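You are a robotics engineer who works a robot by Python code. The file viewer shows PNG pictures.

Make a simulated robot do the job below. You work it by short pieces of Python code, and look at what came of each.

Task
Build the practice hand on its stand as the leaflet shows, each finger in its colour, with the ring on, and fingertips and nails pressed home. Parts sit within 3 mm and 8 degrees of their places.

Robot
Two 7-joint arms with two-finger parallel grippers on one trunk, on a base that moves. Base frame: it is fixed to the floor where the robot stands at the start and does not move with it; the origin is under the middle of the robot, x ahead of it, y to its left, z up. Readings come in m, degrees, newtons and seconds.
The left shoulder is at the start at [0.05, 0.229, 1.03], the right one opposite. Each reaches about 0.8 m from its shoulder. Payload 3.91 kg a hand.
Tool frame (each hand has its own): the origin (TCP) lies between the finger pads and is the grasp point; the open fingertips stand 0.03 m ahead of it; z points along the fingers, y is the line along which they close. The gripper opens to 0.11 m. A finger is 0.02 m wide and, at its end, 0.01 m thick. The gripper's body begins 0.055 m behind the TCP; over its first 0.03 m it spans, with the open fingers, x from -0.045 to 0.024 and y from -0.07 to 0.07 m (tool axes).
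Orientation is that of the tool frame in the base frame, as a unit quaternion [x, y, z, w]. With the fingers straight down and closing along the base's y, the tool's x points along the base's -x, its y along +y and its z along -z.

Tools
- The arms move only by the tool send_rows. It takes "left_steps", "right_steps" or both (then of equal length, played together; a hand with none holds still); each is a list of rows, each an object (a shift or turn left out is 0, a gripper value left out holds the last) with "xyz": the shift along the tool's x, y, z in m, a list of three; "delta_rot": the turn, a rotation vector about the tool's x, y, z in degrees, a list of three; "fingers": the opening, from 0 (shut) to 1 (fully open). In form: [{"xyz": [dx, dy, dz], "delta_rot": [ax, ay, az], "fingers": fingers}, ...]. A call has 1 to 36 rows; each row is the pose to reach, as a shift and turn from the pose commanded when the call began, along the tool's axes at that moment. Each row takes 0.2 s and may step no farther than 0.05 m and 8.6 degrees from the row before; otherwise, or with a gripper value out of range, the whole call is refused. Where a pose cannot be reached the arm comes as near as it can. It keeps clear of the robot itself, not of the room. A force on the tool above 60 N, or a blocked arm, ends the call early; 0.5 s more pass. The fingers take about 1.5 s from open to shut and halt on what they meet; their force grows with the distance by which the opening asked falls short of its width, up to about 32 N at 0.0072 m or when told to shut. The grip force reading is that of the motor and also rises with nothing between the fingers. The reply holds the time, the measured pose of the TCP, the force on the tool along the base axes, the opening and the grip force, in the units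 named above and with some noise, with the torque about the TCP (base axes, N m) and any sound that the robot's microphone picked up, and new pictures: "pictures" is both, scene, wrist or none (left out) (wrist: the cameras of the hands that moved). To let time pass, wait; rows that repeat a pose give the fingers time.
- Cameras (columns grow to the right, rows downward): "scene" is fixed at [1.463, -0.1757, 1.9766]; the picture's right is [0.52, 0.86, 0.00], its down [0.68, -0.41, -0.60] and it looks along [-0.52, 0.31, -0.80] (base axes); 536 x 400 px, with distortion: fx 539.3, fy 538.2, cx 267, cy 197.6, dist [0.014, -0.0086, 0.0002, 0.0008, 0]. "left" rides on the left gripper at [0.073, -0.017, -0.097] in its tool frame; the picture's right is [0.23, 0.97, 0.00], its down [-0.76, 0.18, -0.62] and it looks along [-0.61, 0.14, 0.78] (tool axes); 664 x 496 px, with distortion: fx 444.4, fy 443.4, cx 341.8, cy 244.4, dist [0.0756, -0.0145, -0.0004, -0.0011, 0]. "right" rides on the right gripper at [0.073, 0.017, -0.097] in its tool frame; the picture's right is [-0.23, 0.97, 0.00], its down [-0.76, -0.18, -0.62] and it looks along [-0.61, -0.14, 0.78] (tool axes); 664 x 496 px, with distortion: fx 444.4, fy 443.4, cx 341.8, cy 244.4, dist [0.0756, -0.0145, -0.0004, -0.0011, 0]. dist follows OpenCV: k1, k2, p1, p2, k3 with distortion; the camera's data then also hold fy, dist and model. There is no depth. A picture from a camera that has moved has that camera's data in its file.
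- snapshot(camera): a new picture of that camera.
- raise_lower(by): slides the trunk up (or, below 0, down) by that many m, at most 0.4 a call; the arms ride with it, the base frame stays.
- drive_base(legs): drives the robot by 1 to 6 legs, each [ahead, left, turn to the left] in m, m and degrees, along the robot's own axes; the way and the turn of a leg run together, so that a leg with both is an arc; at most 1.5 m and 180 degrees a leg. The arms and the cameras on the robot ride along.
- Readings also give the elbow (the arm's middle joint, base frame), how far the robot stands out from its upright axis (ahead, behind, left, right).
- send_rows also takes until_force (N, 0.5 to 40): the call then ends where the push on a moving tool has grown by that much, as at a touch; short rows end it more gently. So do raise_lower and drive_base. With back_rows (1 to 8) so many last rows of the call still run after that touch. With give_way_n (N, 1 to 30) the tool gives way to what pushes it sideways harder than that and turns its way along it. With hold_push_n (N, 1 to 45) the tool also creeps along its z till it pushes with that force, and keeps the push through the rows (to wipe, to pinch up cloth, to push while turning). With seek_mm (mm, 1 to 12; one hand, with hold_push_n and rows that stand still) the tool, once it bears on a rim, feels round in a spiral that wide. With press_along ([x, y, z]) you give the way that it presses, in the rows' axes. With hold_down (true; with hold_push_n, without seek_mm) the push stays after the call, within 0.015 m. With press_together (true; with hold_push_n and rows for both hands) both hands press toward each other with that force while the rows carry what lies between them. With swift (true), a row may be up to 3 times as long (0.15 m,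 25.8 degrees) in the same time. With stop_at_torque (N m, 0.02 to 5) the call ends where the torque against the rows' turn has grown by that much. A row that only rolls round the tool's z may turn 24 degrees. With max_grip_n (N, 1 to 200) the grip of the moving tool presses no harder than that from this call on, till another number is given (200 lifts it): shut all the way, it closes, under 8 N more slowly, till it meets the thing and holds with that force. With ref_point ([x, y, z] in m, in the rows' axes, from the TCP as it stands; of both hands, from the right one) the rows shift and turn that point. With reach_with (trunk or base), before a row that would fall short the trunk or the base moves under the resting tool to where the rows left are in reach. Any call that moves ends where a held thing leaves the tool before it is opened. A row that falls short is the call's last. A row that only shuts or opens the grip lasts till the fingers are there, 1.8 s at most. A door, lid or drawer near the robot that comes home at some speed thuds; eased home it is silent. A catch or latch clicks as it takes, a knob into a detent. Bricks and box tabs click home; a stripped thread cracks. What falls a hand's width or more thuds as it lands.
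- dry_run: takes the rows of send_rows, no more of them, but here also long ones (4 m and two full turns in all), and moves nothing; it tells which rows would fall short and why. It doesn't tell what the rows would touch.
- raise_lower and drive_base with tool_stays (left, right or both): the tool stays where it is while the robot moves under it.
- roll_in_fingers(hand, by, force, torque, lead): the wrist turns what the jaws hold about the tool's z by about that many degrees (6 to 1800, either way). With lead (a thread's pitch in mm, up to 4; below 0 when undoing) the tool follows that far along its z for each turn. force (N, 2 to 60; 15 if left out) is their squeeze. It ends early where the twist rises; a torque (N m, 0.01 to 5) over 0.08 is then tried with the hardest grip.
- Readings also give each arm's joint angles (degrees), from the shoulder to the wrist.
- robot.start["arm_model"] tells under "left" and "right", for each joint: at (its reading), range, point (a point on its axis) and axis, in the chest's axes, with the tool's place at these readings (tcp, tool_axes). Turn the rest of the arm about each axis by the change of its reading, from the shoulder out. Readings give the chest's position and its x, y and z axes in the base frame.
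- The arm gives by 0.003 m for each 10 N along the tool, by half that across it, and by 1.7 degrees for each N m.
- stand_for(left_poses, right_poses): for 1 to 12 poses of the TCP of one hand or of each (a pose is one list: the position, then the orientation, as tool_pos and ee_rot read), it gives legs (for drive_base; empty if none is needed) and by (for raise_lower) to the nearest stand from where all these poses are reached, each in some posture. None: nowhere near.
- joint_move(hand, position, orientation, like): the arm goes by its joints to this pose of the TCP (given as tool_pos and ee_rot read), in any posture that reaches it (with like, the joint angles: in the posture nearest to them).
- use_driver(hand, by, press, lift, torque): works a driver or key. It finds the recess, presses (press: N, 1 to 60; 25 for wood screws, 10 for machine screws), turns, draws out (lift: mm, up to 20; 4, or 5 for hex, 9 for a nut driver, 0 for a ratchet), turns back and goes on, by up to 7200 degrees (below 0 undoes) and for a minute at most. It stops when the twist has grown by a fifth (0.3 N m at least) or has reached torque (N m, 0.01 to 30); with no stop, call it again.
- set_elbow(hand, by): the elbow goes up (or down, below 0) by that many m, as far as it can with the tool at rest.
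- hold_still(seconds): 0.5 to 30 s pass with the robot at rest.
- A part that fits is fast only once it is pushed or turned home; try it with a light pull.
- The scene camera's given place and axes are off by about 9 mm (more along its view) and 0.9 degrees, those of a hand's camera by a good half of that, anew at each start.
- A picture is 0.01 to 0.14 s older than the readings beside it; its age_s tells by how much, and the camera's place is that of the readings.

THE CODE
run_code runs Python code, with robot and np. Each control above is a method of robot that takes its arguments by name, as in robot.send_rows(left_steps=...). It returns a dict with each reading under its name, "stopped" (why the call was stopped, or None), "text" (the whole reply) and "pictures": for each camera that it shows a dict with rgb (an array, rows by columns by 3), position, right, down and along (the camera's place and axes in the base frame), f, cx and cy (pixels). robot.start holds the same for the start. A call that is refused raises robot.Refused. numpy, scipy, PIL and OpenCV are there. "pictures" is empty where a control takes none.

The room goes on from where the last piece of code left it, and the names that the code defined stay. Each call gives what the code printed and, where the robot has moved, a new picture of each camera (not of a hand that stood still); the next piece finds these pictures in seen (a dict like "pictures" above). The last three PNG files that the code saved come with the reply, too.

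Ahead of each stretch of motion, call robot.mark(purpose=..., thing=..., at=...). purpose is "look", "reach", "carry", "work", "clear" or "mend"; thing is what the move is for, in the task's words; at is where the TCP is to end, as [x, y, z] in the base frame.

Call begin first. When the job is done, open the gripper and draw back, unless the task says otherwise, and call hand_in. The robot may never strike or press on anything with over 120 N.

Request:
begin()

```text
The code runs in /workdir/runs/start0.
time_s: 0.0
left_tool_pos: [0.3799, 0.2935, 1.0898]
left_ee_rot: [0.0, 1.0, 0.0, 0.0]
left_contact_force: [0.3, 0.5, -0.1]
left_moment: [0.02, 0.0, 0.01]
left_gripper_width: 0.1102
left_finger_force: 0.1
left_joint angles: [-16.0, 133.0, 38.6, 101.0, 133.6, -95.4, 34.0]
left_elbow: [0.1241, 0.449, 1.2357]
right_tool_pos: [0.4134, -0.0479, 1.078]
right_ee_rot: [-0.001, 1.0, -0.001, 0.0]
right_contact_force: [0.4, -0.7, 0.2]
right_moment: [0.05, -0.03, 0.03]
right_gripper_width: 0.11
right_finger_force: 0.1
right_joint angles: [109.1, 17.7, -70.6, 86.8, -71.4, 115.2, -103.5]
right_elbow: [0.3316, -0.304, 1.1353]
trunk travel left (down, up): [-0.25, 0.253]
robot x, y, heading: [0.0004, 0.0021, 0.0]
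stands out: [0.459, 0.295, 0.522, 0.373]
chest position: [-0.0012, 0.0006, 1.0294]
chest axes: [[1.0, 0.0, 0.0], [0.0, 1.0, 0.0], [0.0, 0.0, 1.0]]
at 0 s; pictures: scene, right, left
```

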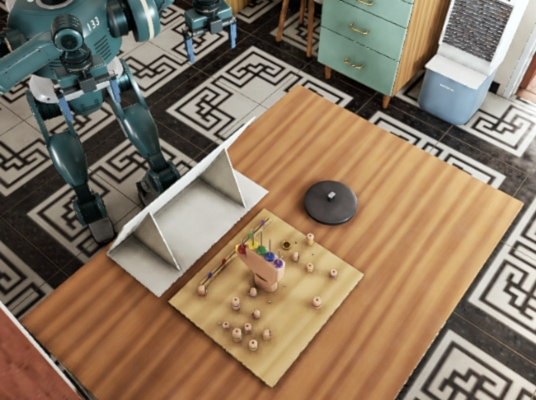

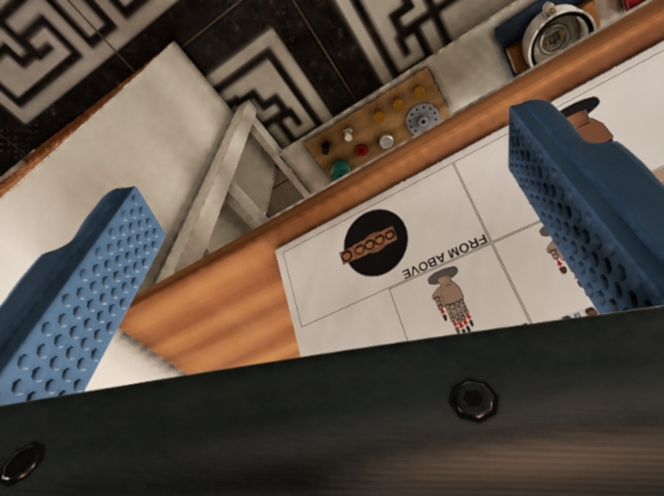

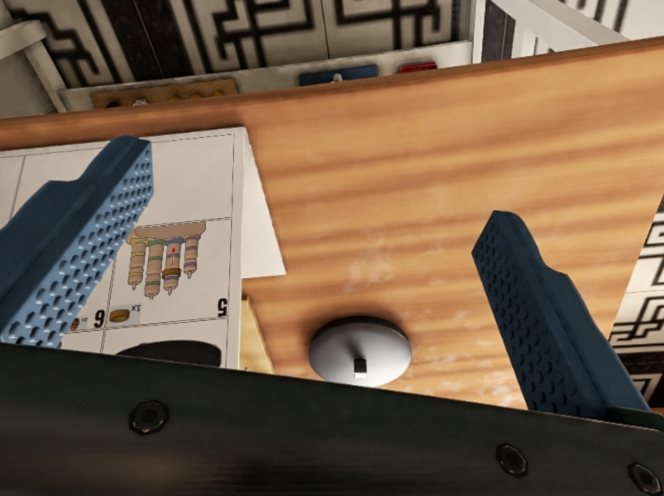

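```python
import numpy as np, cv2, os
from PIL import Image
print(robot.start.keys())
for k,v in robot.start.items():
    if k not in('pictures','text'): print(k, v)
P=robot.start['pictures']
for c in P: print(c,{k:(v if k!='rgb' else v.shape) for k,v in P[c].items()})
def crop(img,box,s,name):
    x0,y0,x1,y1=box
    im=Image.fromarray(img[y0:y1,x0:x1]).resize((int((x1-x0)*s),int((y1-y0)*s)),Image.LANCZOS); im.save(name)
crop(P['scene']['rgb'],(150,170,380,400),5,'a.png')
crop(P['scene']['rgb'],(0,0,536,400),2.5,'b.png')
```

```text
dict_keys(['stopped', 'text', 'time_s', 'left_tool_pos', 'left_ee_rot', 'left_contact_force', 'left_moment', 'left_gripper_width', 'left_finger_force', 'left_joint angles', 'left_elbow', 'right_tool_pos', 'right_ee_rot', 'right_contact_force', 'right_moment', 'right_gripper_width', 'right_finger_force', 'right_joint angles', 'right_elbow', 'trunk travel left (down, up)', 'robot x, y, heading', 'stands out', 'chest position', 'chest axes', 'pictures', 'arm_model'])
stopped None
time_s 0.0
left_tool_pos [0.3799, 0.2935, 1.0898]
left_ee_rot [0.0, 1.0, 0.0, 0.0]
left_contact_force [0.3, 0.5, -0.1]
left_moment [0.02, 0.0, 0.01]
left_gripper_width 0.1102
left_finger_force 0.1
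left_joint angles [-16.0, 133.0, 38.6, 101.0, 133.6, -95.4, 34.0]
left_elbow [0.1241, 0.449, 1.2357]
right_tool_pos [0.4134, -0.0479, 1.078]
right_ee_rot [-0.001, 1.0, -0.001, 0.0]
right_contact_force [0.4, -0.7, 0.2]
right_moment [0.05, -0.03, 0.03]
right_gripper_width 0.11
right_finger_force 0.1
right_joint angles [109.1, 17.7, -70.6, 86.8, -71.4, 115.2, -103.5]
right_elbow [0.3316, -0.304, 1.1353]
trunk travel left (down, up) [-0.25, 0.253]
robot x, y, heading [0.0004, 0.0021, 0.0]
stands out [0.459, 0.295, 0.522, 0.373]
chest position [-0.0012, 0.0006, 1.0294]
chest axes [[1.0, 0.0, 0.0], [0.0, 1.0, 0.0], [0.0, 0.0, 1.0]]
arm_model {'left': {'at': [-15.99, 133.04, 38.57, 100.95, 133.58, -95.37, 34.03], 'range': [[-66.0, 170.0], [-23.0, 147.0], [-147.0, 147.0], [2.0, 144.0], [-164.0, 164.0], [-115.0, 115.0], [-172.0, 172.0]], 'point': [[0.05, 0.1646, 0.0], [0.05, 0.229, 0.0], [0.0675, 0.297, 0.061], [0.1258, 0.4471, 0.2078], [0.2121, 0.4064, 0.2306], [0.3805, 0.2928, 0.2497], [0.3805, 0.2928, 0.1947]], 'axis': [[0.0, -1.0, 0.0], [0.9613, 0.0, -0.2755], [-0.188, -0.7309, -0.656], [0.4418, 0.5336, -0.7211], [-0.8255, 0.5566, -0.0939], [-0.559, -0.8291, -0.0001], [-0.0003, 0.0001, 1.0]], 'slides': [False, False, False, False, False, False, False], 'tcp': [0.3806, 0.2928, 0.0597], 'tool_axes': [[-1.0, -0.0007, -0.0003], [-0.0007, 1.0, -0.0001], [0.0003, -0.0001, -1.0]]}, 'right': {'at': [109.11, 17.66, -70.56, 86.76, -71.39, 115.16, -103.52], 'range': [[-66.0, 170.0], [-23.0, 147.0], [-147.0, 147.0], [2.0, 144.0], [-164.0, 164.0], [-115.0, 115.0], [-172.0, 172.0]], 'point': [[0.05, -0.1646, 0.0], [0.05, -0.229, 0.0], [0.1337, -0.2572, 0.029], [0.3323, -0.305, 0.1049], [0.3705, -0.2276, 0.1514], [0.4137, -0.0481, 0.2381], [0.4137, -0.0481, 0.1831]], 'axis': [[0.0, -1.0, 0.0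], [0.3274, 0.0, -0.9449], [0.9004, -0.3033, 0.312], [-0.4041, -0.3171, 0.858], [0.2119, 0.88, 0.425], [-0.9723, 0.2339, 0.0004], [-0.0005, -0.0001, -1.0]], 'slides': [False, False, False, False, False, False, False], 'tcp': [0.4136, -0.0481, 0.0481], 'tool_axes': [[-1.0, 0.0001, 0.0005], [0.0001, 1.0, -0.0001], [-0.0005, -0.0001, -1.0]]}}
scene {'position': array([ 1.463 , -0.1757,  1.9766]), 'right': array([0.5152, 0.857 , 0.    ]), 'down': array([ 0.6846, -0.4116, -0.6015]), 'along': array([-0.5155,  0.3099, -0.7988]), 'f': 539.3, 'cx': 267.0, 'cy': 197.6, 'fy': 538.2, 'dist': array([ 0.014 , -0.0086,  0.0002,  0.0008,  0.    ]), 'model': 'radial', 'age_s': 0.09, 'rgb': (400, 536, 3)}
right {'position': array([ 0.3416, -0.0313,  1.1761]), 'right': array([2.275e-01, 9.737e-01, 5.000e-04]), 'down': array([ 0.7617, -0.1782,  0.623 ]), 'along': array([ 0.6067, -0.1415, -0.7822]), 'f': 444.4, 'cx': 341.8, 'cy': 244.4, 'fy': 443.4, 'dist': array([ 0.0756, -0.0145, -0.0004, -0.0011,  0.    ]), 'model': 'radial', 'age_s': 0.08, 'rgb': (496, 664, 3)}
left {'position': array([0.3087, 0.2774, 1.1858]), 'right': array([-2.283e-01,  9.736e-01, -9.000e-04]), 'down': array([0.7602, 0.1789, 0.6245]), 'along': array([ 0.6083,  0.1419, -0.781 ]), 'f': 444.4, 'cx': 341.8, 'cy': 244.4, 'fy': 443.4, 'dist': array([ 0.0756, -0.0145, -0.0004, -0.0011,  0.    ]), 'model': 'radial', 'age_s': 0.071, 'rgb': (496, 664, 3)}
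at 0 s; pictures: a.png, b.png
```

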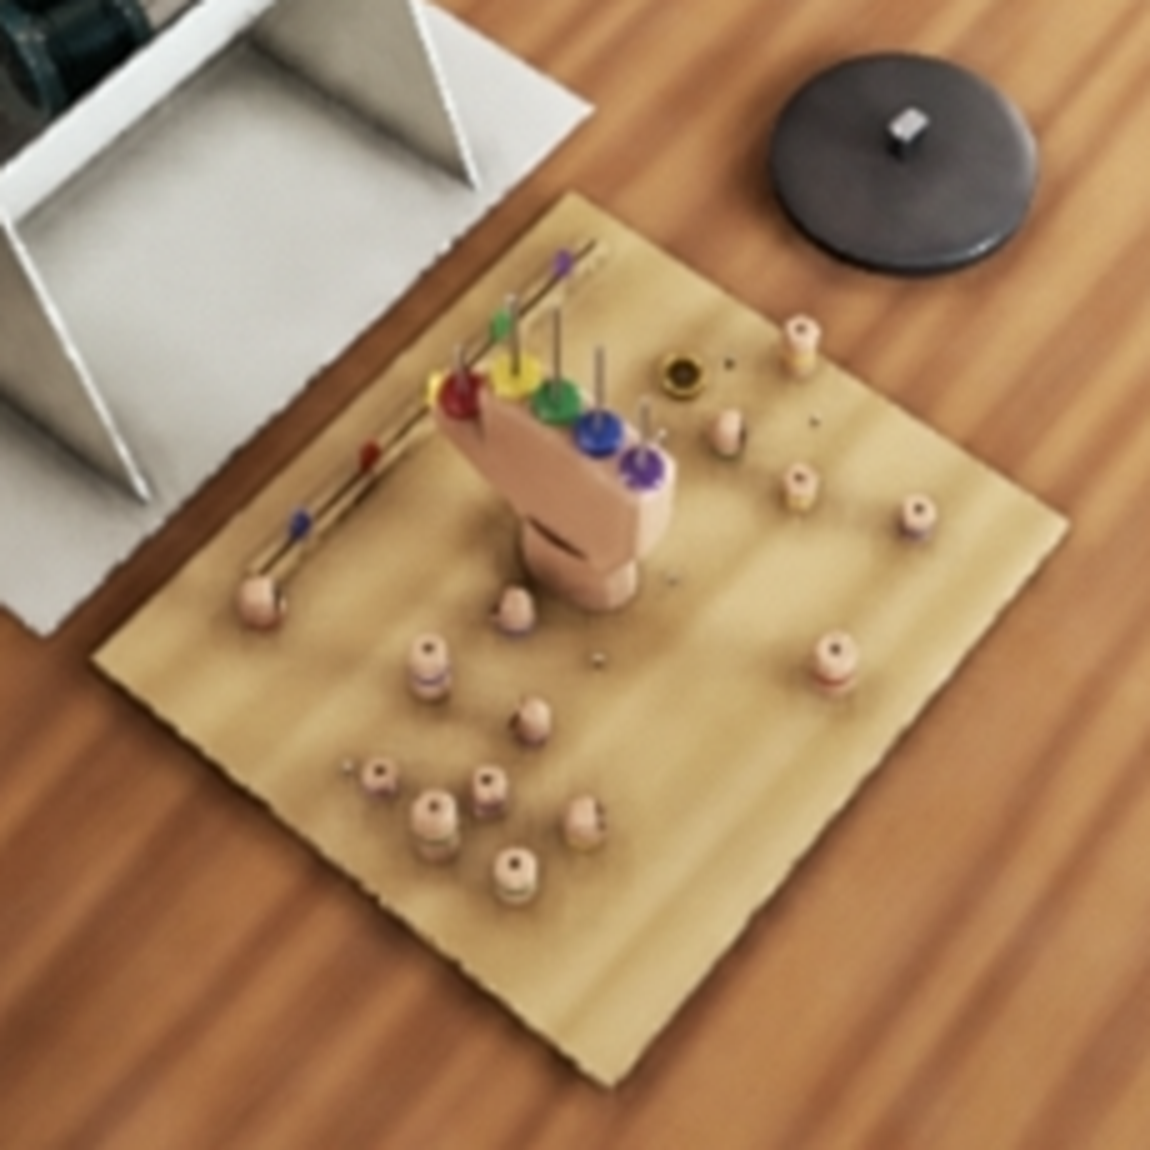

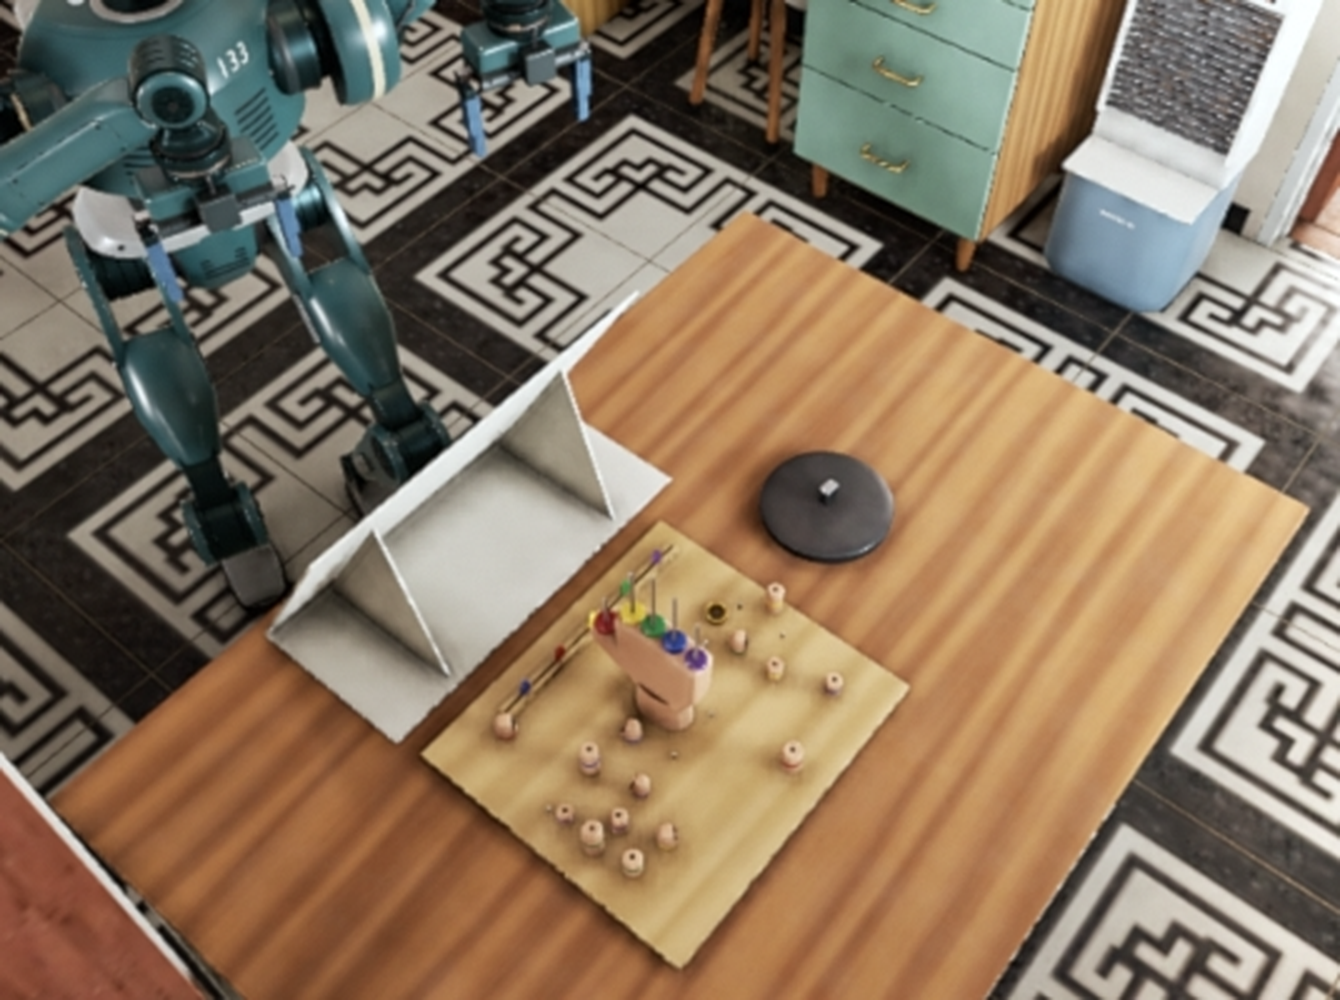

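```python
from scipy.spatial.transform import Rotation as R
def K(c): return np.array([[c['f'],0,c['cx']],[0,c['fy'],c['cy']],[0,0,1.]])
def Rc(c): return np.array([c['right'],c['down'],c['along']])
def ray(c,u,v):
    p=cv2.undistortPoints(np.array([[[u,v]]],float),K(c),np.array(c['dist'],float))[0,0]
    d=Rc(c).T@np.array([p[0],p[1],1.]); return np.array(c['position'],float),d/np.linalg.norm(d)
def onz(c,u,v,z):
    o,d=ray(c,u,v); return o+d*(z-o[2])/d[2]
def proj(c,X):
    X=np.atleast_2d(np.array(X,float)); Y=(X-c['position'])@Rc(c).T
    p,_=cv2.projectPoints(Y,np.zeros(3),np.zeros(3),K(c),np.array(c['dist'],float)); return p[:,0,:]
def tri(obs):
    A=np.zeros((3,3));b=np.zeros(3);rs=[]
    for c,u,v in obs:
        o,d=ray(c,u,v);M=np.eye(3)-np.outer(d,d);A+=M;b+=M@o;rs.append((o,M))
    X=np.linalg.solve(A,b); return X,[round(float(np.linalg.norm(M@(X-o))),4) for o,M in rs]
S0,L0,R0=P['scene'],P['left'],P['right']
np.set_printoptions(precision=4,suppress=True)
print('peg top',tri([(S0,331.6,194.8),(L0,360,366)]))
print('table corner',tri([(S0,301,85),(L0,664,38)]))
print('leaflet base corner',tri([(S0,268.8,191.6),(L0,286,274)]))
Image.fromarray(L0['rgb'][::-1,::-1]).resize((1328,992),Image.LANCZOS).save('a.png')
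Image.fromarray(R0['rgb'][::-1,::-1]).resize((1328,992),Image.LANCZOS).save('b.png')
```

```text
peg top (array([0.7979, 0.422 , 0.8179]), [0.0054, 0.0054])
table corner (array([0.3533, 0.6005, 0.7683]), [0.0262, 0.0262])
leaflet base corner (array([0.6802, 0.2974, 0.7877]), [0.003, 0.003])
at 0 s; pictures: a.png, b.png
```

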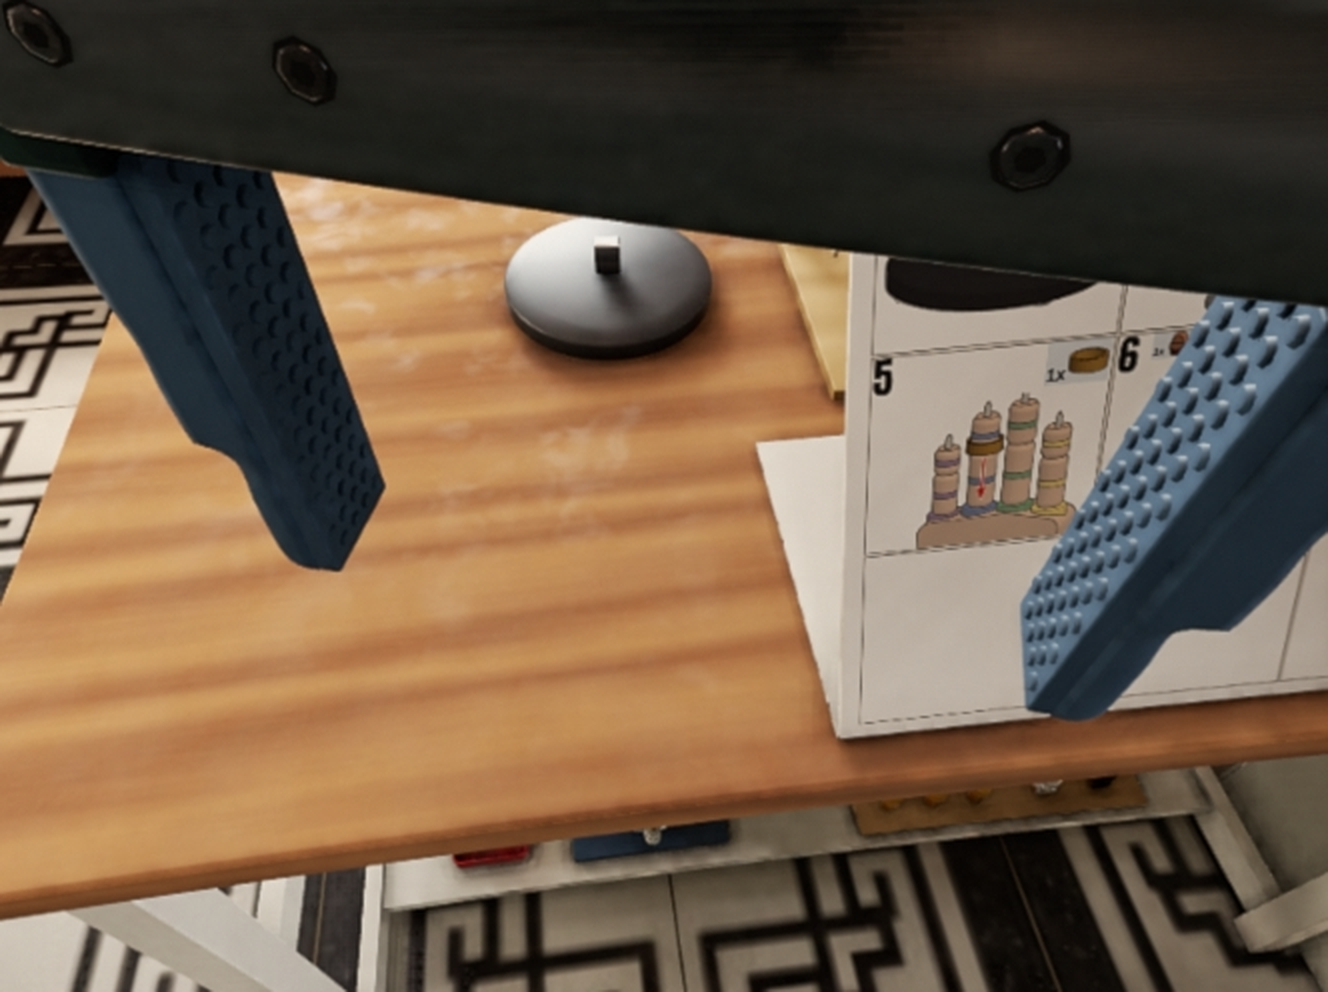

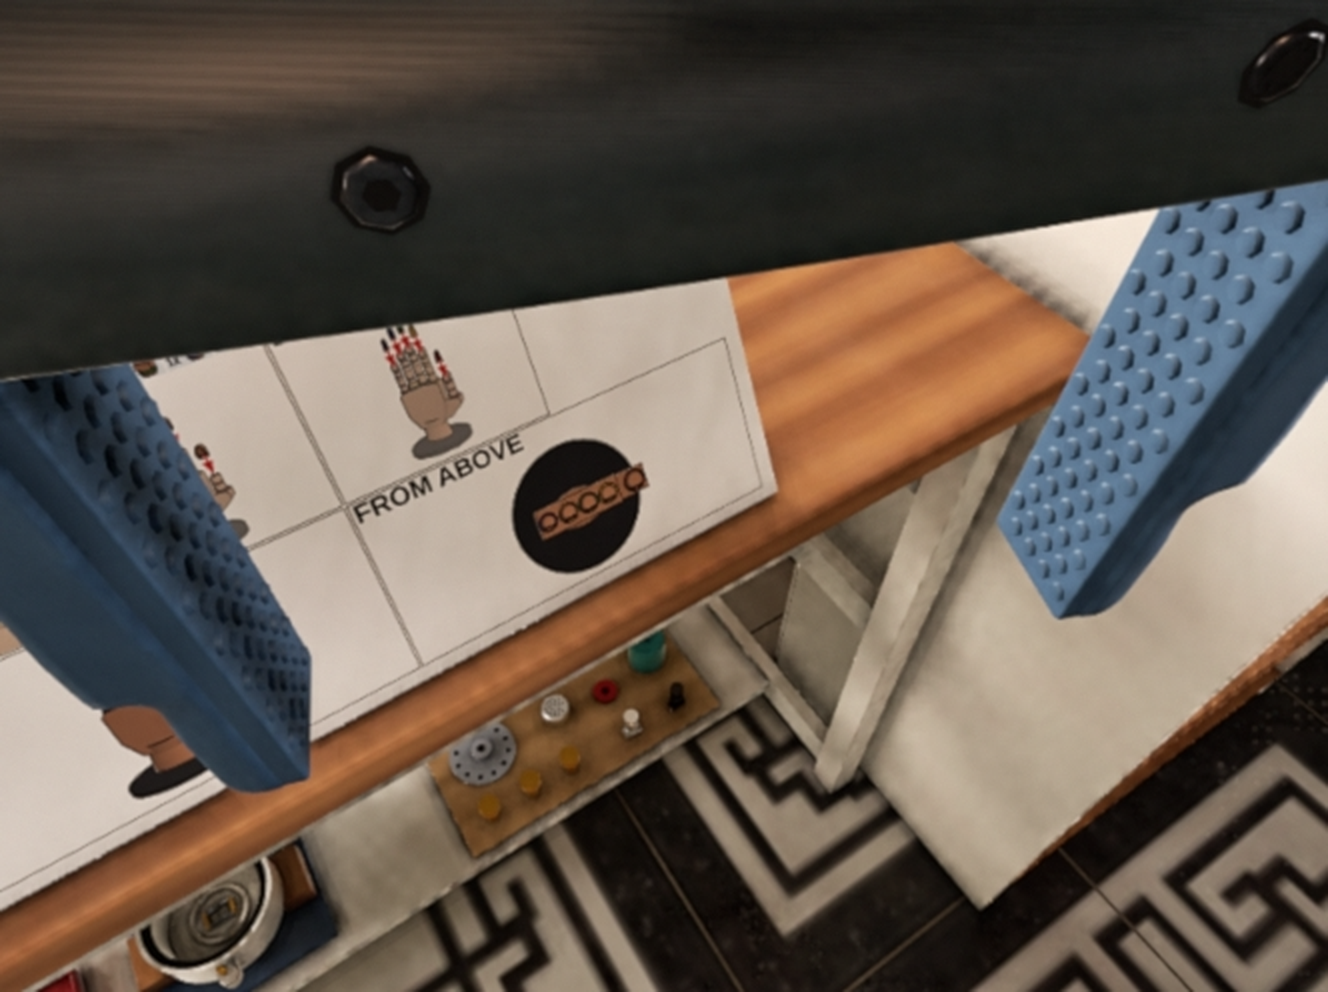

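```python
zt=0.783
for n,(u,v) in dict(tab_nl=(301,85),tab_fl=(523.5,204),tab_nr=(20,321),tab_fr_edge=(394,399),leaf_bl=(268.8,191.6),leaf_br=(159.5,297),leaf_nr=(107,254),tray1=(264.4,208.4),tray2=(364,274.6),tray3=(272.4,387),tray4=(168.4,301.6),stand=(330.6,203),palm=(266,287)).items():
    print(n,onz(S0,u,v,zt))
print('L leaf near corner',onz(L0,663-840/2,495-738/2,zt), 'R',onz(R0,663-777/2,495-494/2,zt))
print('L tray corner',onz(L0,663-833/2,495-398/2,zt))
print('L edge',onz(L0,663,495-890/2,zt),onz(L0,0,495-727/2,zt))
# leaflet top
for z in (0.95,1.0,1.05,1.1): print(z,onz(S0,255,117,z),onz(S0,124,227,z))
# make top-down ortho view
def ortho(c,x0,x1,y0,y1,z,res):
    xs=np.arange(x1,x0,-res); ys=np.arange(y1,y0,-res)
    X,Y=np.meshgrid(xs,ys,indexing='ij'); pts=np.stack([X.ravel(),Y.ravel(),np.full(X.size,z)],1)
    Yc=(pts-c['position'])@Rc(c).T; x=Yc[:,0]/Yc[:,2]; y=Yc[:,1]/Yc[:,2]
    k1,k2,p1,p2,k3=c['dist']; r2=x*x+y*y; f=1+k1*r2+k2*r2*r2
    xd=x*f+2*p1*x*y+p2*(r2+2*x*x); yd=y*f+p1*(r2+2*y*y)+2*p2*x*y
    u=(c['f']*xd+c['cx']).reshape(X.shape).astype(np.float32); v=(c['fy']*yd+c['cy']).reshape(X.shape).astype(np.float32)
    return cv2.remap(c['rgb'],u,v,cv2.INTER_CUBIC)
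o=ortho(S0,-0.3,1.6,-0.8,1.3,zt,0.002)
for x in np.arange(-0.2,1.6,0.2):
    r=int((1.6-x)/0.002); cv2.line(o,(0,r),(o.shape[1],r),(255,255,0),1); cv2.putText(o,'x%.1f'%x,(0,r),0,0.5,(255,0,0),1)
for y in np.arange(-0.6,1.3,0.2):
    r=int((1.3-y)/0.002); cv2.line(o,(r,0),(r,o.shape[0]),(255,255,0),1); cv2.putText(o,'y%.1f'%y,(r,15),0,0.5,(255,0,0),1)
Image.fromarray(o).save('a.png')
```

```text
tab_nl [0.3525 0.6222 0.783 ]
tab_fl [1.073  0.8775 0.783 ]
tab_nr [ 0.7052 -0.4     0.783 ]
tab_fr_edge [1.3006 0.2413 0.783 ]
leaf_bl [0.6773 0.3025 0.783 ]
leaf_br [ 0.8178 -0.0928  0.783 ]
leaf_nr [ 0.6367 -0.1581  0.783 ]
tray1 [0.7207 0.2622 0.783 ]
tray2 [1.0244 0.3707 0.783 ]
tray3 [1.144  0.0297 0.783 ]
tray4 [ 0.8401 -0.0794  0.783 ]
stand [0.7987 0.4276 0.783 ]
palm [0.928 0.143 0.783]
L leaf near corner [0.5035 0.2264 0.783 ] R [ 0.6342 -0.178   0.783 ]
L tray corner [0.7323 0.2518 0.783 ]
L edge [0.3589 0.5638 0.783 ] [0.5639 0.0098 0.783 ]
0.95 [0.5512 0.3348 0.95  ] [ 0.7042 -0.1013  0.95  ]
1.0 [0.5956 0.31   1.    ] [ 0.7412 -0.1049  1.    ]
1.05 [0.64   0.2851 1.05  ] [ 0.7781 -0.1085  1.05  ]
1.1 [0.6844 0.2602 1.1   ] [ 0.8151 -0.1122  1.1   ]
at 0 s; pictures: a.png
```

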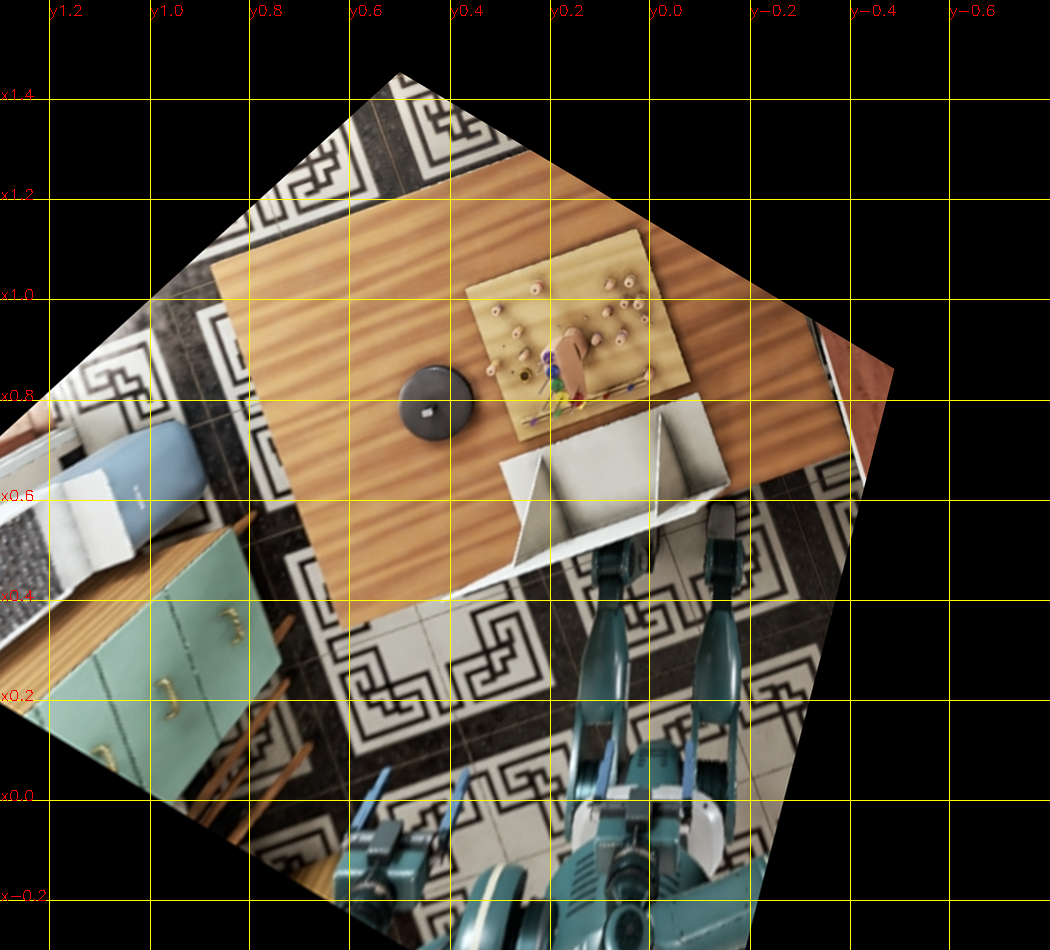

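```python
o=ortho(S0,-1.6,1.6,-1.0,2.6,0,0.003)
def pp(x,y): return (int((2.6-y)/0.003),int((1.6-x)/0.003))
for x in np.arange(-1.5,1.6,0.5):
    r=pp(x,0)[1]; cv2.line(o,(0,r),(o.shape[1],r),(255,255,0),1); cv2.putText(o,'x%.1f'%x,(0,r),0,0.5,(255,0,0),1)
for y in np.arange(-0.5,2.6,0.5):
    r=pp(0,y)[0]; cv2.line(o,(r,0),(r,o.shape[0]),(255,255,0),1); cv2.putText(o,'y%.1f'%y,(r,15),0,0.5,(255,0,0),1)
T=[(0.3525,0.6222),(1.073,0.8775),(1.43,-0.15),(0.705,-0.4)]
cv2.polylines(o,[np.array([pp(*t) for t in T])],True,(255,0,255),2)
Image.fromarray(o).save('a.png')
for n,(u,v) in dict(cableg=(385,108),cableg2=(328,79),cooler=(464,124),cooler2=(420,108),cooler3=(482,100),wall=(500,96),stool=(310,57),footR=(102,243),footL=(152,200)).items(): print(n,onz(S0,u,v,0))
```

```text
cableg [0.0012 1.4241 0.    ]
cableg2 [-0.3406  1.2995  0.    ]
cooler [0.3013 1.6948 0.    ]
cooler2 [0.0957 1.5806 0.    ]
cooler3 [0.2181 1.9007 0.    ]
wall [0.2447 2.0046 0.    ]
stool [-0.5486  1.3196  0.    ]
footR [ 0.0312 -0.145   0.    ]
footL [-0.0717  0.1334  0.    ]
at 0 s; pictures: a.png
```

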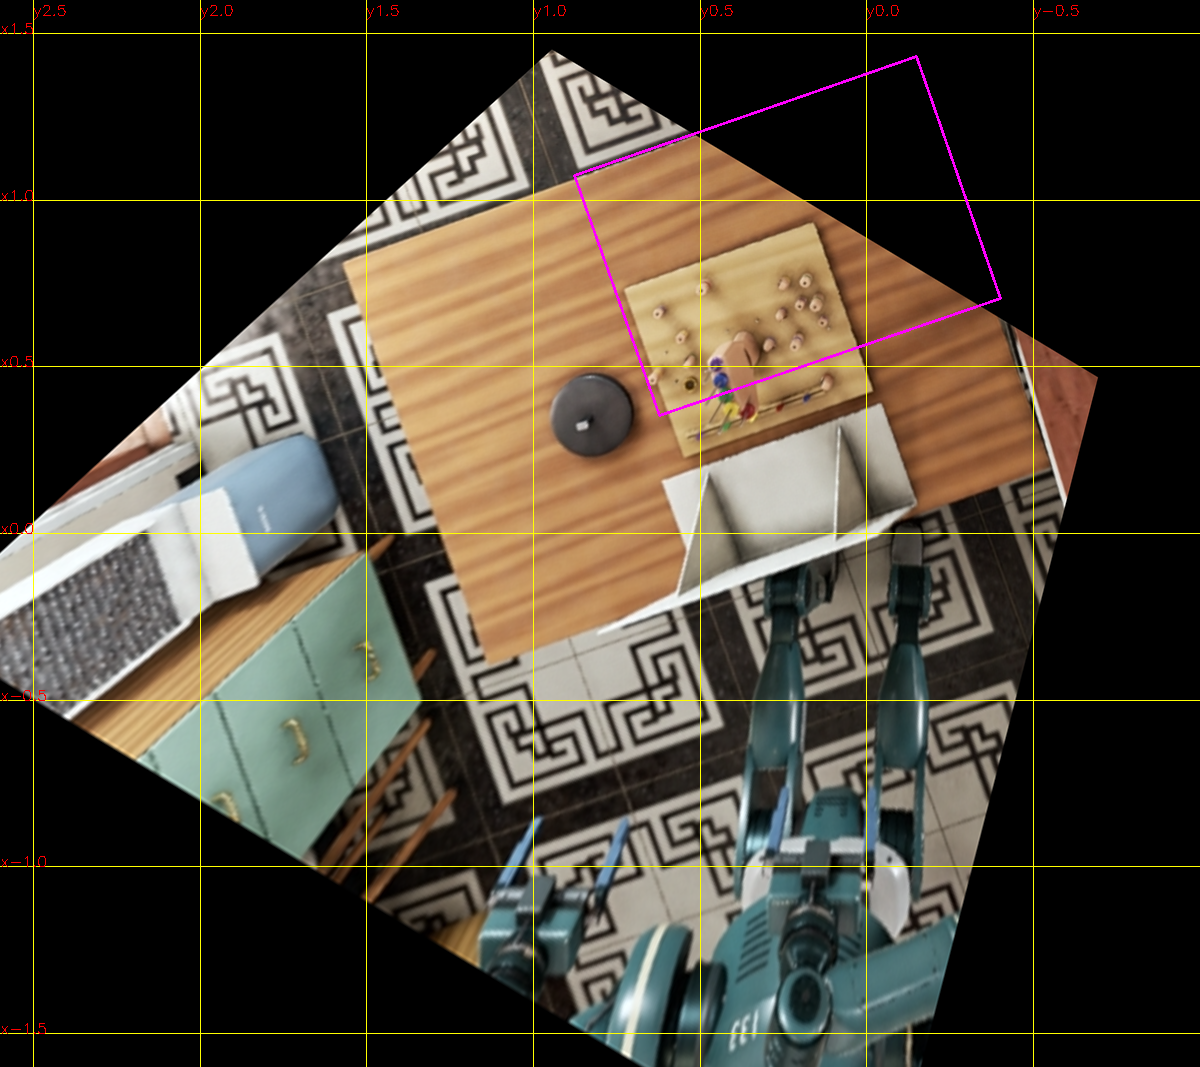

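```python
TH=np.radians(19.5); E1=np.array([np.cos(TH),np.sin(TH),0]); E2=np.array([-np.sin(TH),np.cos(TH),0]); EZ=np.array([0,0,1.])
def AB(a,b,z): return a*E1+b*E2+z*EZ
def toAB(p): p=np.array(p); return np.array([p@E1,p@E2,p[2]])
last=dict(robot.start)
def upd(r):
    global last
    last=r; return r
def pose(h,r=None):
    r=r or last
    return np.array(r[h+'_tool_pos'],float),R.from_quat(r[h+'_ee_rot']).as_matrix()
# camera in tool frame, from start data
CT={}
for h in('left','right'):
    p,Rt=pose(h); c=P[h]
    CT[h]=(Rt.T@(c['position']-p),Rt.T@Rc(c).T); print(h,CT[h])
def camat(h,p,Rt,ct=None):
    ct=ct or CT[h]
    c=dict(P[h]); M=Rt@ct[1]; c.update(position=p+Rt@ct[0],right=M[:,0],down=M[:,1],along=M[:,2]); return c
def Rdown(yaw,pitch=0,roll=0):
    # yaw: heading of tool's -x; pitch>0 tips the fingers toward that heading
    return R.from_euler('z',yaw,degrees=True).as_matrix()@R.from_euler('y',-pitch,degrees=True).as_matrix()@R.from_euler('x',roll,degrees=True).as_matrix()@np.diag([-1.,1,-1])
def leafpt(s,t): # s 0..1 left->right, t 0..1 bottom->top
    return AB(0.55+0.145*t,0.059-0.42*s,0.785+0.26*t)
def preview(h,p,Rt,lines,name=None):
    c=camat(h,p,Rt); im=P[h]['rgb'].copy()
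    for L in lines:
        q=proj(c,L); cv2.polylines(im,[q.astype(np.int32)],False,(0,255,0),1)
    return im[::-1,::-1]
grid=[np.array([leafpt(s,t) for t in np.linspace(0,1,8)]) for s in np.linspace(0,1,5)]+[np.array([leafpt(s,t) for s in np.linspace(0,1,8)]) for t in np.linspace(0,1,4)]
def lookpose(h,target,dist,Rt,px=(340,170)):
    d=CT[h][1]@np.array([(px[0]-341.8)/444.4,(px[1]-244.4)/443.4,1]); d/=np.linalg.norm(d)
    cam=target-dist*(Rt@d); return cam-Rt@CT[h][0]
RL=Rdown(19.5-11,28,0); RR=Rdown(19.5+11,28,0)
pL=lookpose('left',leafpt(0.25,0.56),0.31,RL); pR=lookpose('right',leafpt(0.72,0.56),0.31,RR)
print(pL,pR,toAB(pL),toAB(pR))
Image.fromarray(np.hstack([preview('left',pL,RL,grid),preview('right',pR,RR,grid)])).save('a.png')
Image.fromarray(np.hstack([preview('left',*pose('left'),grid),preview('right',*pose('right'),grid)])).save('b.png')
crop(S0['rgb'],(0,0,260,260),4,'c.png')
```

```text
left (array([ 0.0712, -0.0161, -0.096 ]), array([[ 0.2283, -0.7602, -0.6083],
       [ 0.9736,  0.1789,  0.1419],
       [ 0.0009, -0.6245,  0.781 ]]))
right (array([ 0.0718,  0.0165, -0.0981]), array([[-0.2294, -0.7613, -0.6064],
       [ 0.9732, -0.181 , -0.1411],
       [-0.0024, -0.6226,  0.7825]]))
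[0.4653 0.1286 1.0492] [ 0.5403 -0.0773  1.0485] [ 0.4815 -0.0341  1.0492] [ 0.4835 -0.2532  1.0485]
at 0 s; pictures: a.png, b.png, c.png
```

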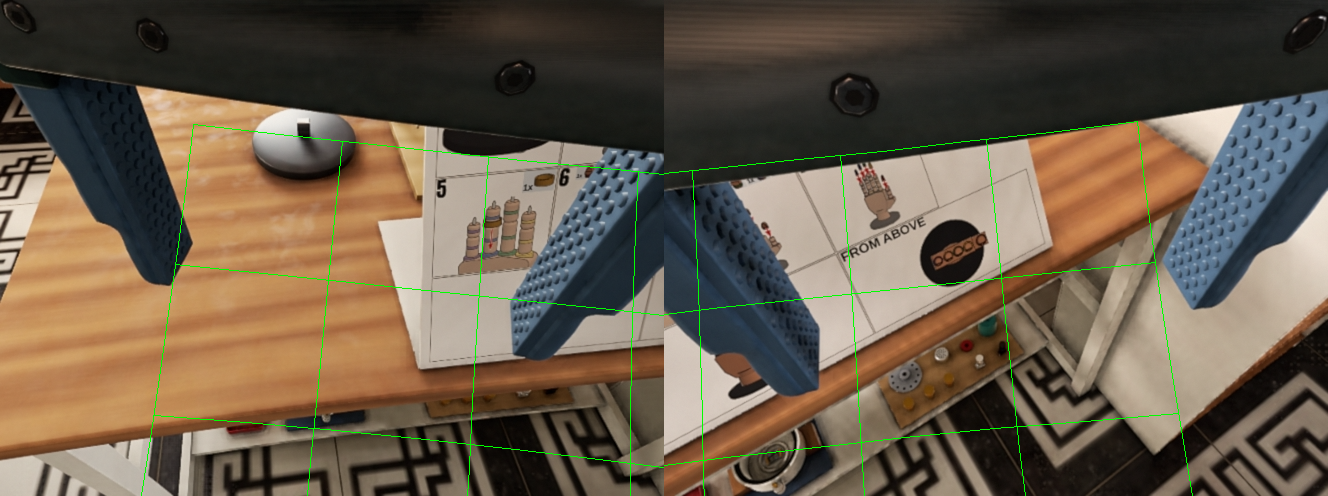

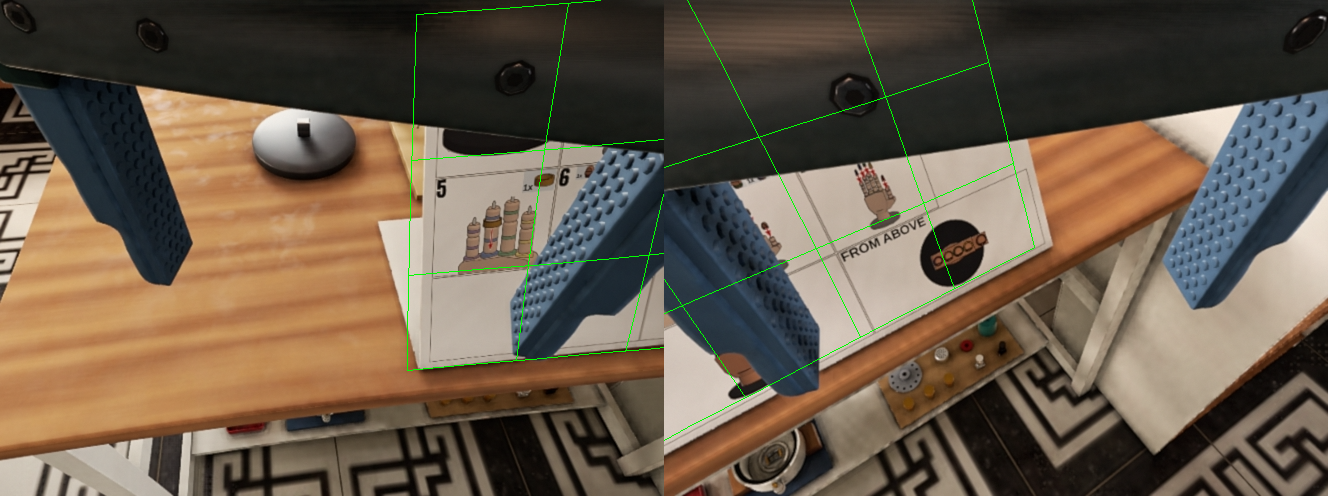

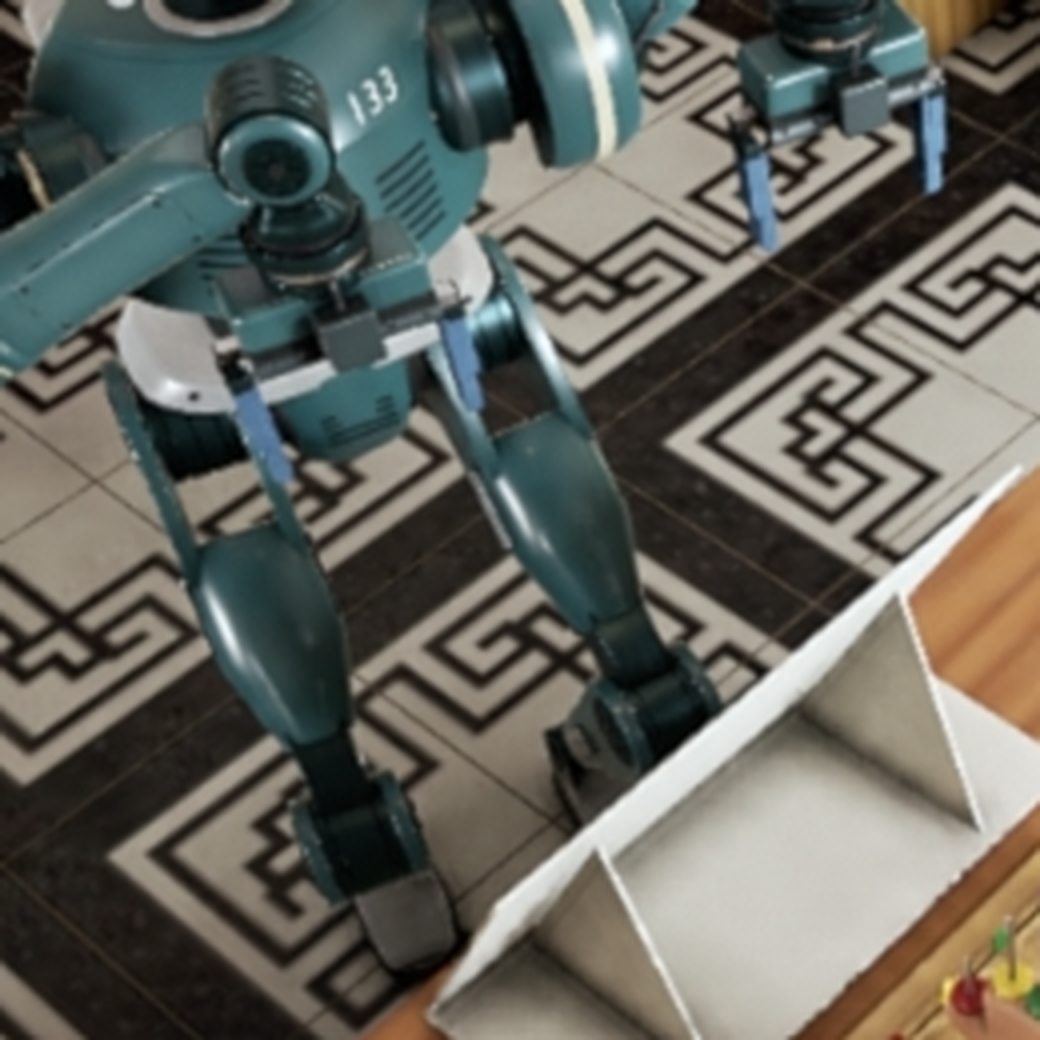

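```python
from scipy.spatial.transform import Slerp
def mkrows(p0,R0,poses,fingers=None):
    rows=[]
    for i,(p,Rt) in enumerate(poses):
        row={'xyz':[float(x) for x in R0.T@(np.array(p)-p0)],'delta_rot':[float(x) for x in np.degrees(R.from_matrix(R0.T@Rt).as_rotvec())]}
        if fingers is not None:
            f=fingers[i] if hasattr(fingers,'__len__') else fingers
            if f is not None: row['fingers']=float(np.clip(f,0,1))
        rows.append(row)
    return rows
def path(p0,R0,wps,step=0.04,rstep=7.0,n=None,blend=0.03,ease=True):
    # wps: list of (p,R); rounded corners, eased speed
    ps=[np.array(p0,float)]+[np.array(w[0],float) for w in wps]; Rs=[R0]+[w[1] for w in wps]
    cost=[max(np.linalg.norm(ps[i+1]-ps[i])/step,np.degrees(R.from_matrix(Rs[i].T@Rs[i+1]).magnitude())/rstep,1e-4) for i in range(len(wps))]
    cum=np.concatenate([[0],np.cumsum(cost)]); tot=cum[-1]
    sl=Slerp(cum,R.from_matrix(np.array(Rs)))
    def at(s):
        i=min(np.searchsorted(cum,s,side='right')-1,len(wps)-1); t=(s-cum[i])/cost[i]
        p=ps[i]+t*(ps[i+1]-ps[i])
        for k in range(1,len(wps)):
            l0=np.linalg.norm(ps[k]-ps[k-1]); l1=np.linalg.norm(ps[k+1]-ps[k]); b=min(blend,0.45*l0,0.45*l1)
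            if b<1e-4: continue
            s0=cum[k]-cost[k-1]*b/l0; s1=cum[k]+cost[k]*b/l1
            if s0<s<s1:
                u=0.5*(s-s0)/(cum[k]-s0) if s<cum[k] else 0.5+0.5*(s-cum[k])/(s1-cum[k])
                A=ps[k]+(ps[k-1]-ps[k])*b/l0; B=ps[k]+(ps[k+1]-ps[k])*b/l1
                p=(1-u)**2*A+2*u*(1-u)*ps[k]+u*u*B
        return p,sl(min(s,tot)).as_matrix()
    if n is None: n=max(1,int(np.ceil(tot+(1.2 if ease and tot>1 else 0))))
    w=np.ones(n)
    if ease and n>=3: w[0]=0.5; w[-1]=0.4
    ss=np.cumsum(w)/w.sum()*tot
    return [at(s) for s in ss]
def brief(r,hs=('left','right')):
    print('t',r['time_s'],'stopped',r['stopped'])
    for h in hs: print(h,np.array(r[h+'_tool_pos']),'q',r[h+'_ee_rot'],'F',r[h+'_contact_force'],'w',r[h+'_gripper_width'],'g',r[h+'_finger_force'],'j',r[h+'_joint angles'],'el',r[h+'_elbow'])
pL=lookpose('left',leafpt(0.25,0.62),0.31,RL); pR=lookpose('right',leafpt(0.72,0.62),0.31,RR)
a=path(*pose('left'),[(pL,RL)],n=8); b=path(*pose('right'),[(pR,RR)],n=8)
ra=mkrows(*pose('left'),a); rb=mkrows(*pose('right'),b)
print(robot.dry_run(left_steps=ra,right_steps=rb)['text'])
```

```text
every row is in reach
at 0 s; pictures: scene
```

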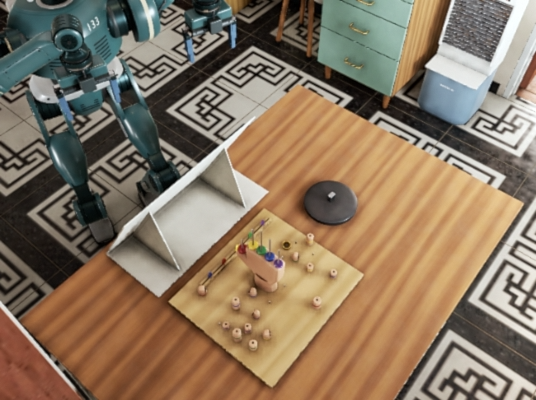

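```python
robot.mark(purpose='look',thing='leaflet',at=[float(x) for x in pR])
r=upd(robot.send_rows(left_steps=ra,right_steps=rb)); brief(r); print(r['text'])
def snap(cam,n=1):
    cs=[]
    for i in range(n):
        r=robot.snapshot(camera=cam); cs.append(r['pictures'][cam])
    c=dict(cs[-1]); c['rgb']=np.clip(np.mean([x['rgb'].astype(float) for x in cs],0)+0.5,0,255).astype(np.uint8)
    for k in('position','right','down','along'): c[k]=np.mean([x[k] for x in cs],0)
    c['all']=[x['position'] for x in cs]; c['r']=r
    return c
L1=snap('left',5); R1=snap('right',5)
print(L1['all'],R1['all']); print(L1['r'].keys())
Image.fromarray(L1['rgb'][::-1,::-1]).crop((100,100,664,496)).resize((1410,990),Image.LANCZOS).save('a.png')
Image.fromarray(R1['rgb'][::-1,::-1]).crop((0,100,564,496)).resize((1410,990),Image.LANCZOS).save('b.png')
```

```text
t 2.1 stopped None
left [0.4734 0.1316 1.0654] q [-0.073, 0.967, 0.019, 0.242] F [-0.7, -0.4, -0.6] w 0.1102 g 0.0 j [-45.2, 146.8, 73.0, 103.8, 100.5, -83.4, 75.2] el [0.2477, 0.3815, 1.2197]
right [ 0.5498 -0.0744  1.0644] q [-0.254, 0.937, 0.064, 0.233] F [0.5, 0.1, -0.4] w 0.11 g 0.0 j [108.3, 27.2, -79.3, 83.5, -88.6, 85.8, -151.7] el [0.3184, -0.3532, 1.1218]
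time_s: 2.1
left_tool_pos: [0.4734, 0.1316, 1.0654]
left_ee_rot: [-0.073, 0.967, 0.019, 0.242]
left_contact_force: [-0.7, -0.4, -0.6]
left_moment: [0.01, -0.01, 0.0]
left_gripper_width: 0.1102
left_finger_force: 0.0
left_joint angles: [-45.2, 146.8, 73.0, 103.8, 100.5, -83.4, 75.2]
left_elbow: [0.2477, 0.3815, 1.2197]
right_tool_pos: [0.5498, -0.0744, 1.0644]
right_ee_rot: [-0.254, 0.937, 0.064, 0.233]
right_contact_force: [0.5, 0.1, -0.4]
right_moment: [0.02, -0.01, 0.02]
right_gripper_width: 0.11
right_finger_force: 0.0
right_joint angles: [108.3, 27.2, -79.3, 83.5, -88.6, 85.8, -151.7]
right_elbow: [0.3184, -0.3532, 1.1218]
left joints allow a turn about the tool's z of: [240.0, -90.0]
right joints allow a turn about the tool's z of: [320.0, -20.0]
trunk travel left (down, up): [-0.25, 0.253]
robot x, y, heading: [0.0004, 0.0021, 0.0]
stands out: [0.602, 0.295, 0.448, 0.42]
chest position: [-0.0013, 0.0006, 1.0293]
chest axes: [[1.0, 0.0, 0.0001], [0.0, 1.0, 0.0], [-0.0001, 0.0, 1.0]]
[array([0.3685, 0.0987, 1.1158]), array([0.3685, 0.0987, 1.1158]), array([0.3685, 0.0987, 1.1158]), array([0.3685, 0.0987, 1.1158]), array([0.3685, 0.0987, 1.1158])] [array([ 0.4454, -0.1163,  1.1165]), array([ 0.4454, -0.1163,  1.1165]), array([ 0.4454, -0.1163,  1.1165]), array([ 0.4454, -0.1163,  1.1165]), array([ 0.4454, -0.1163,  1.1165])]
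dict_keys(['stopped', 'text', 'taken', 'pictures'])
at 2 s; pictures: scene, right, left, a.png, b.png
```

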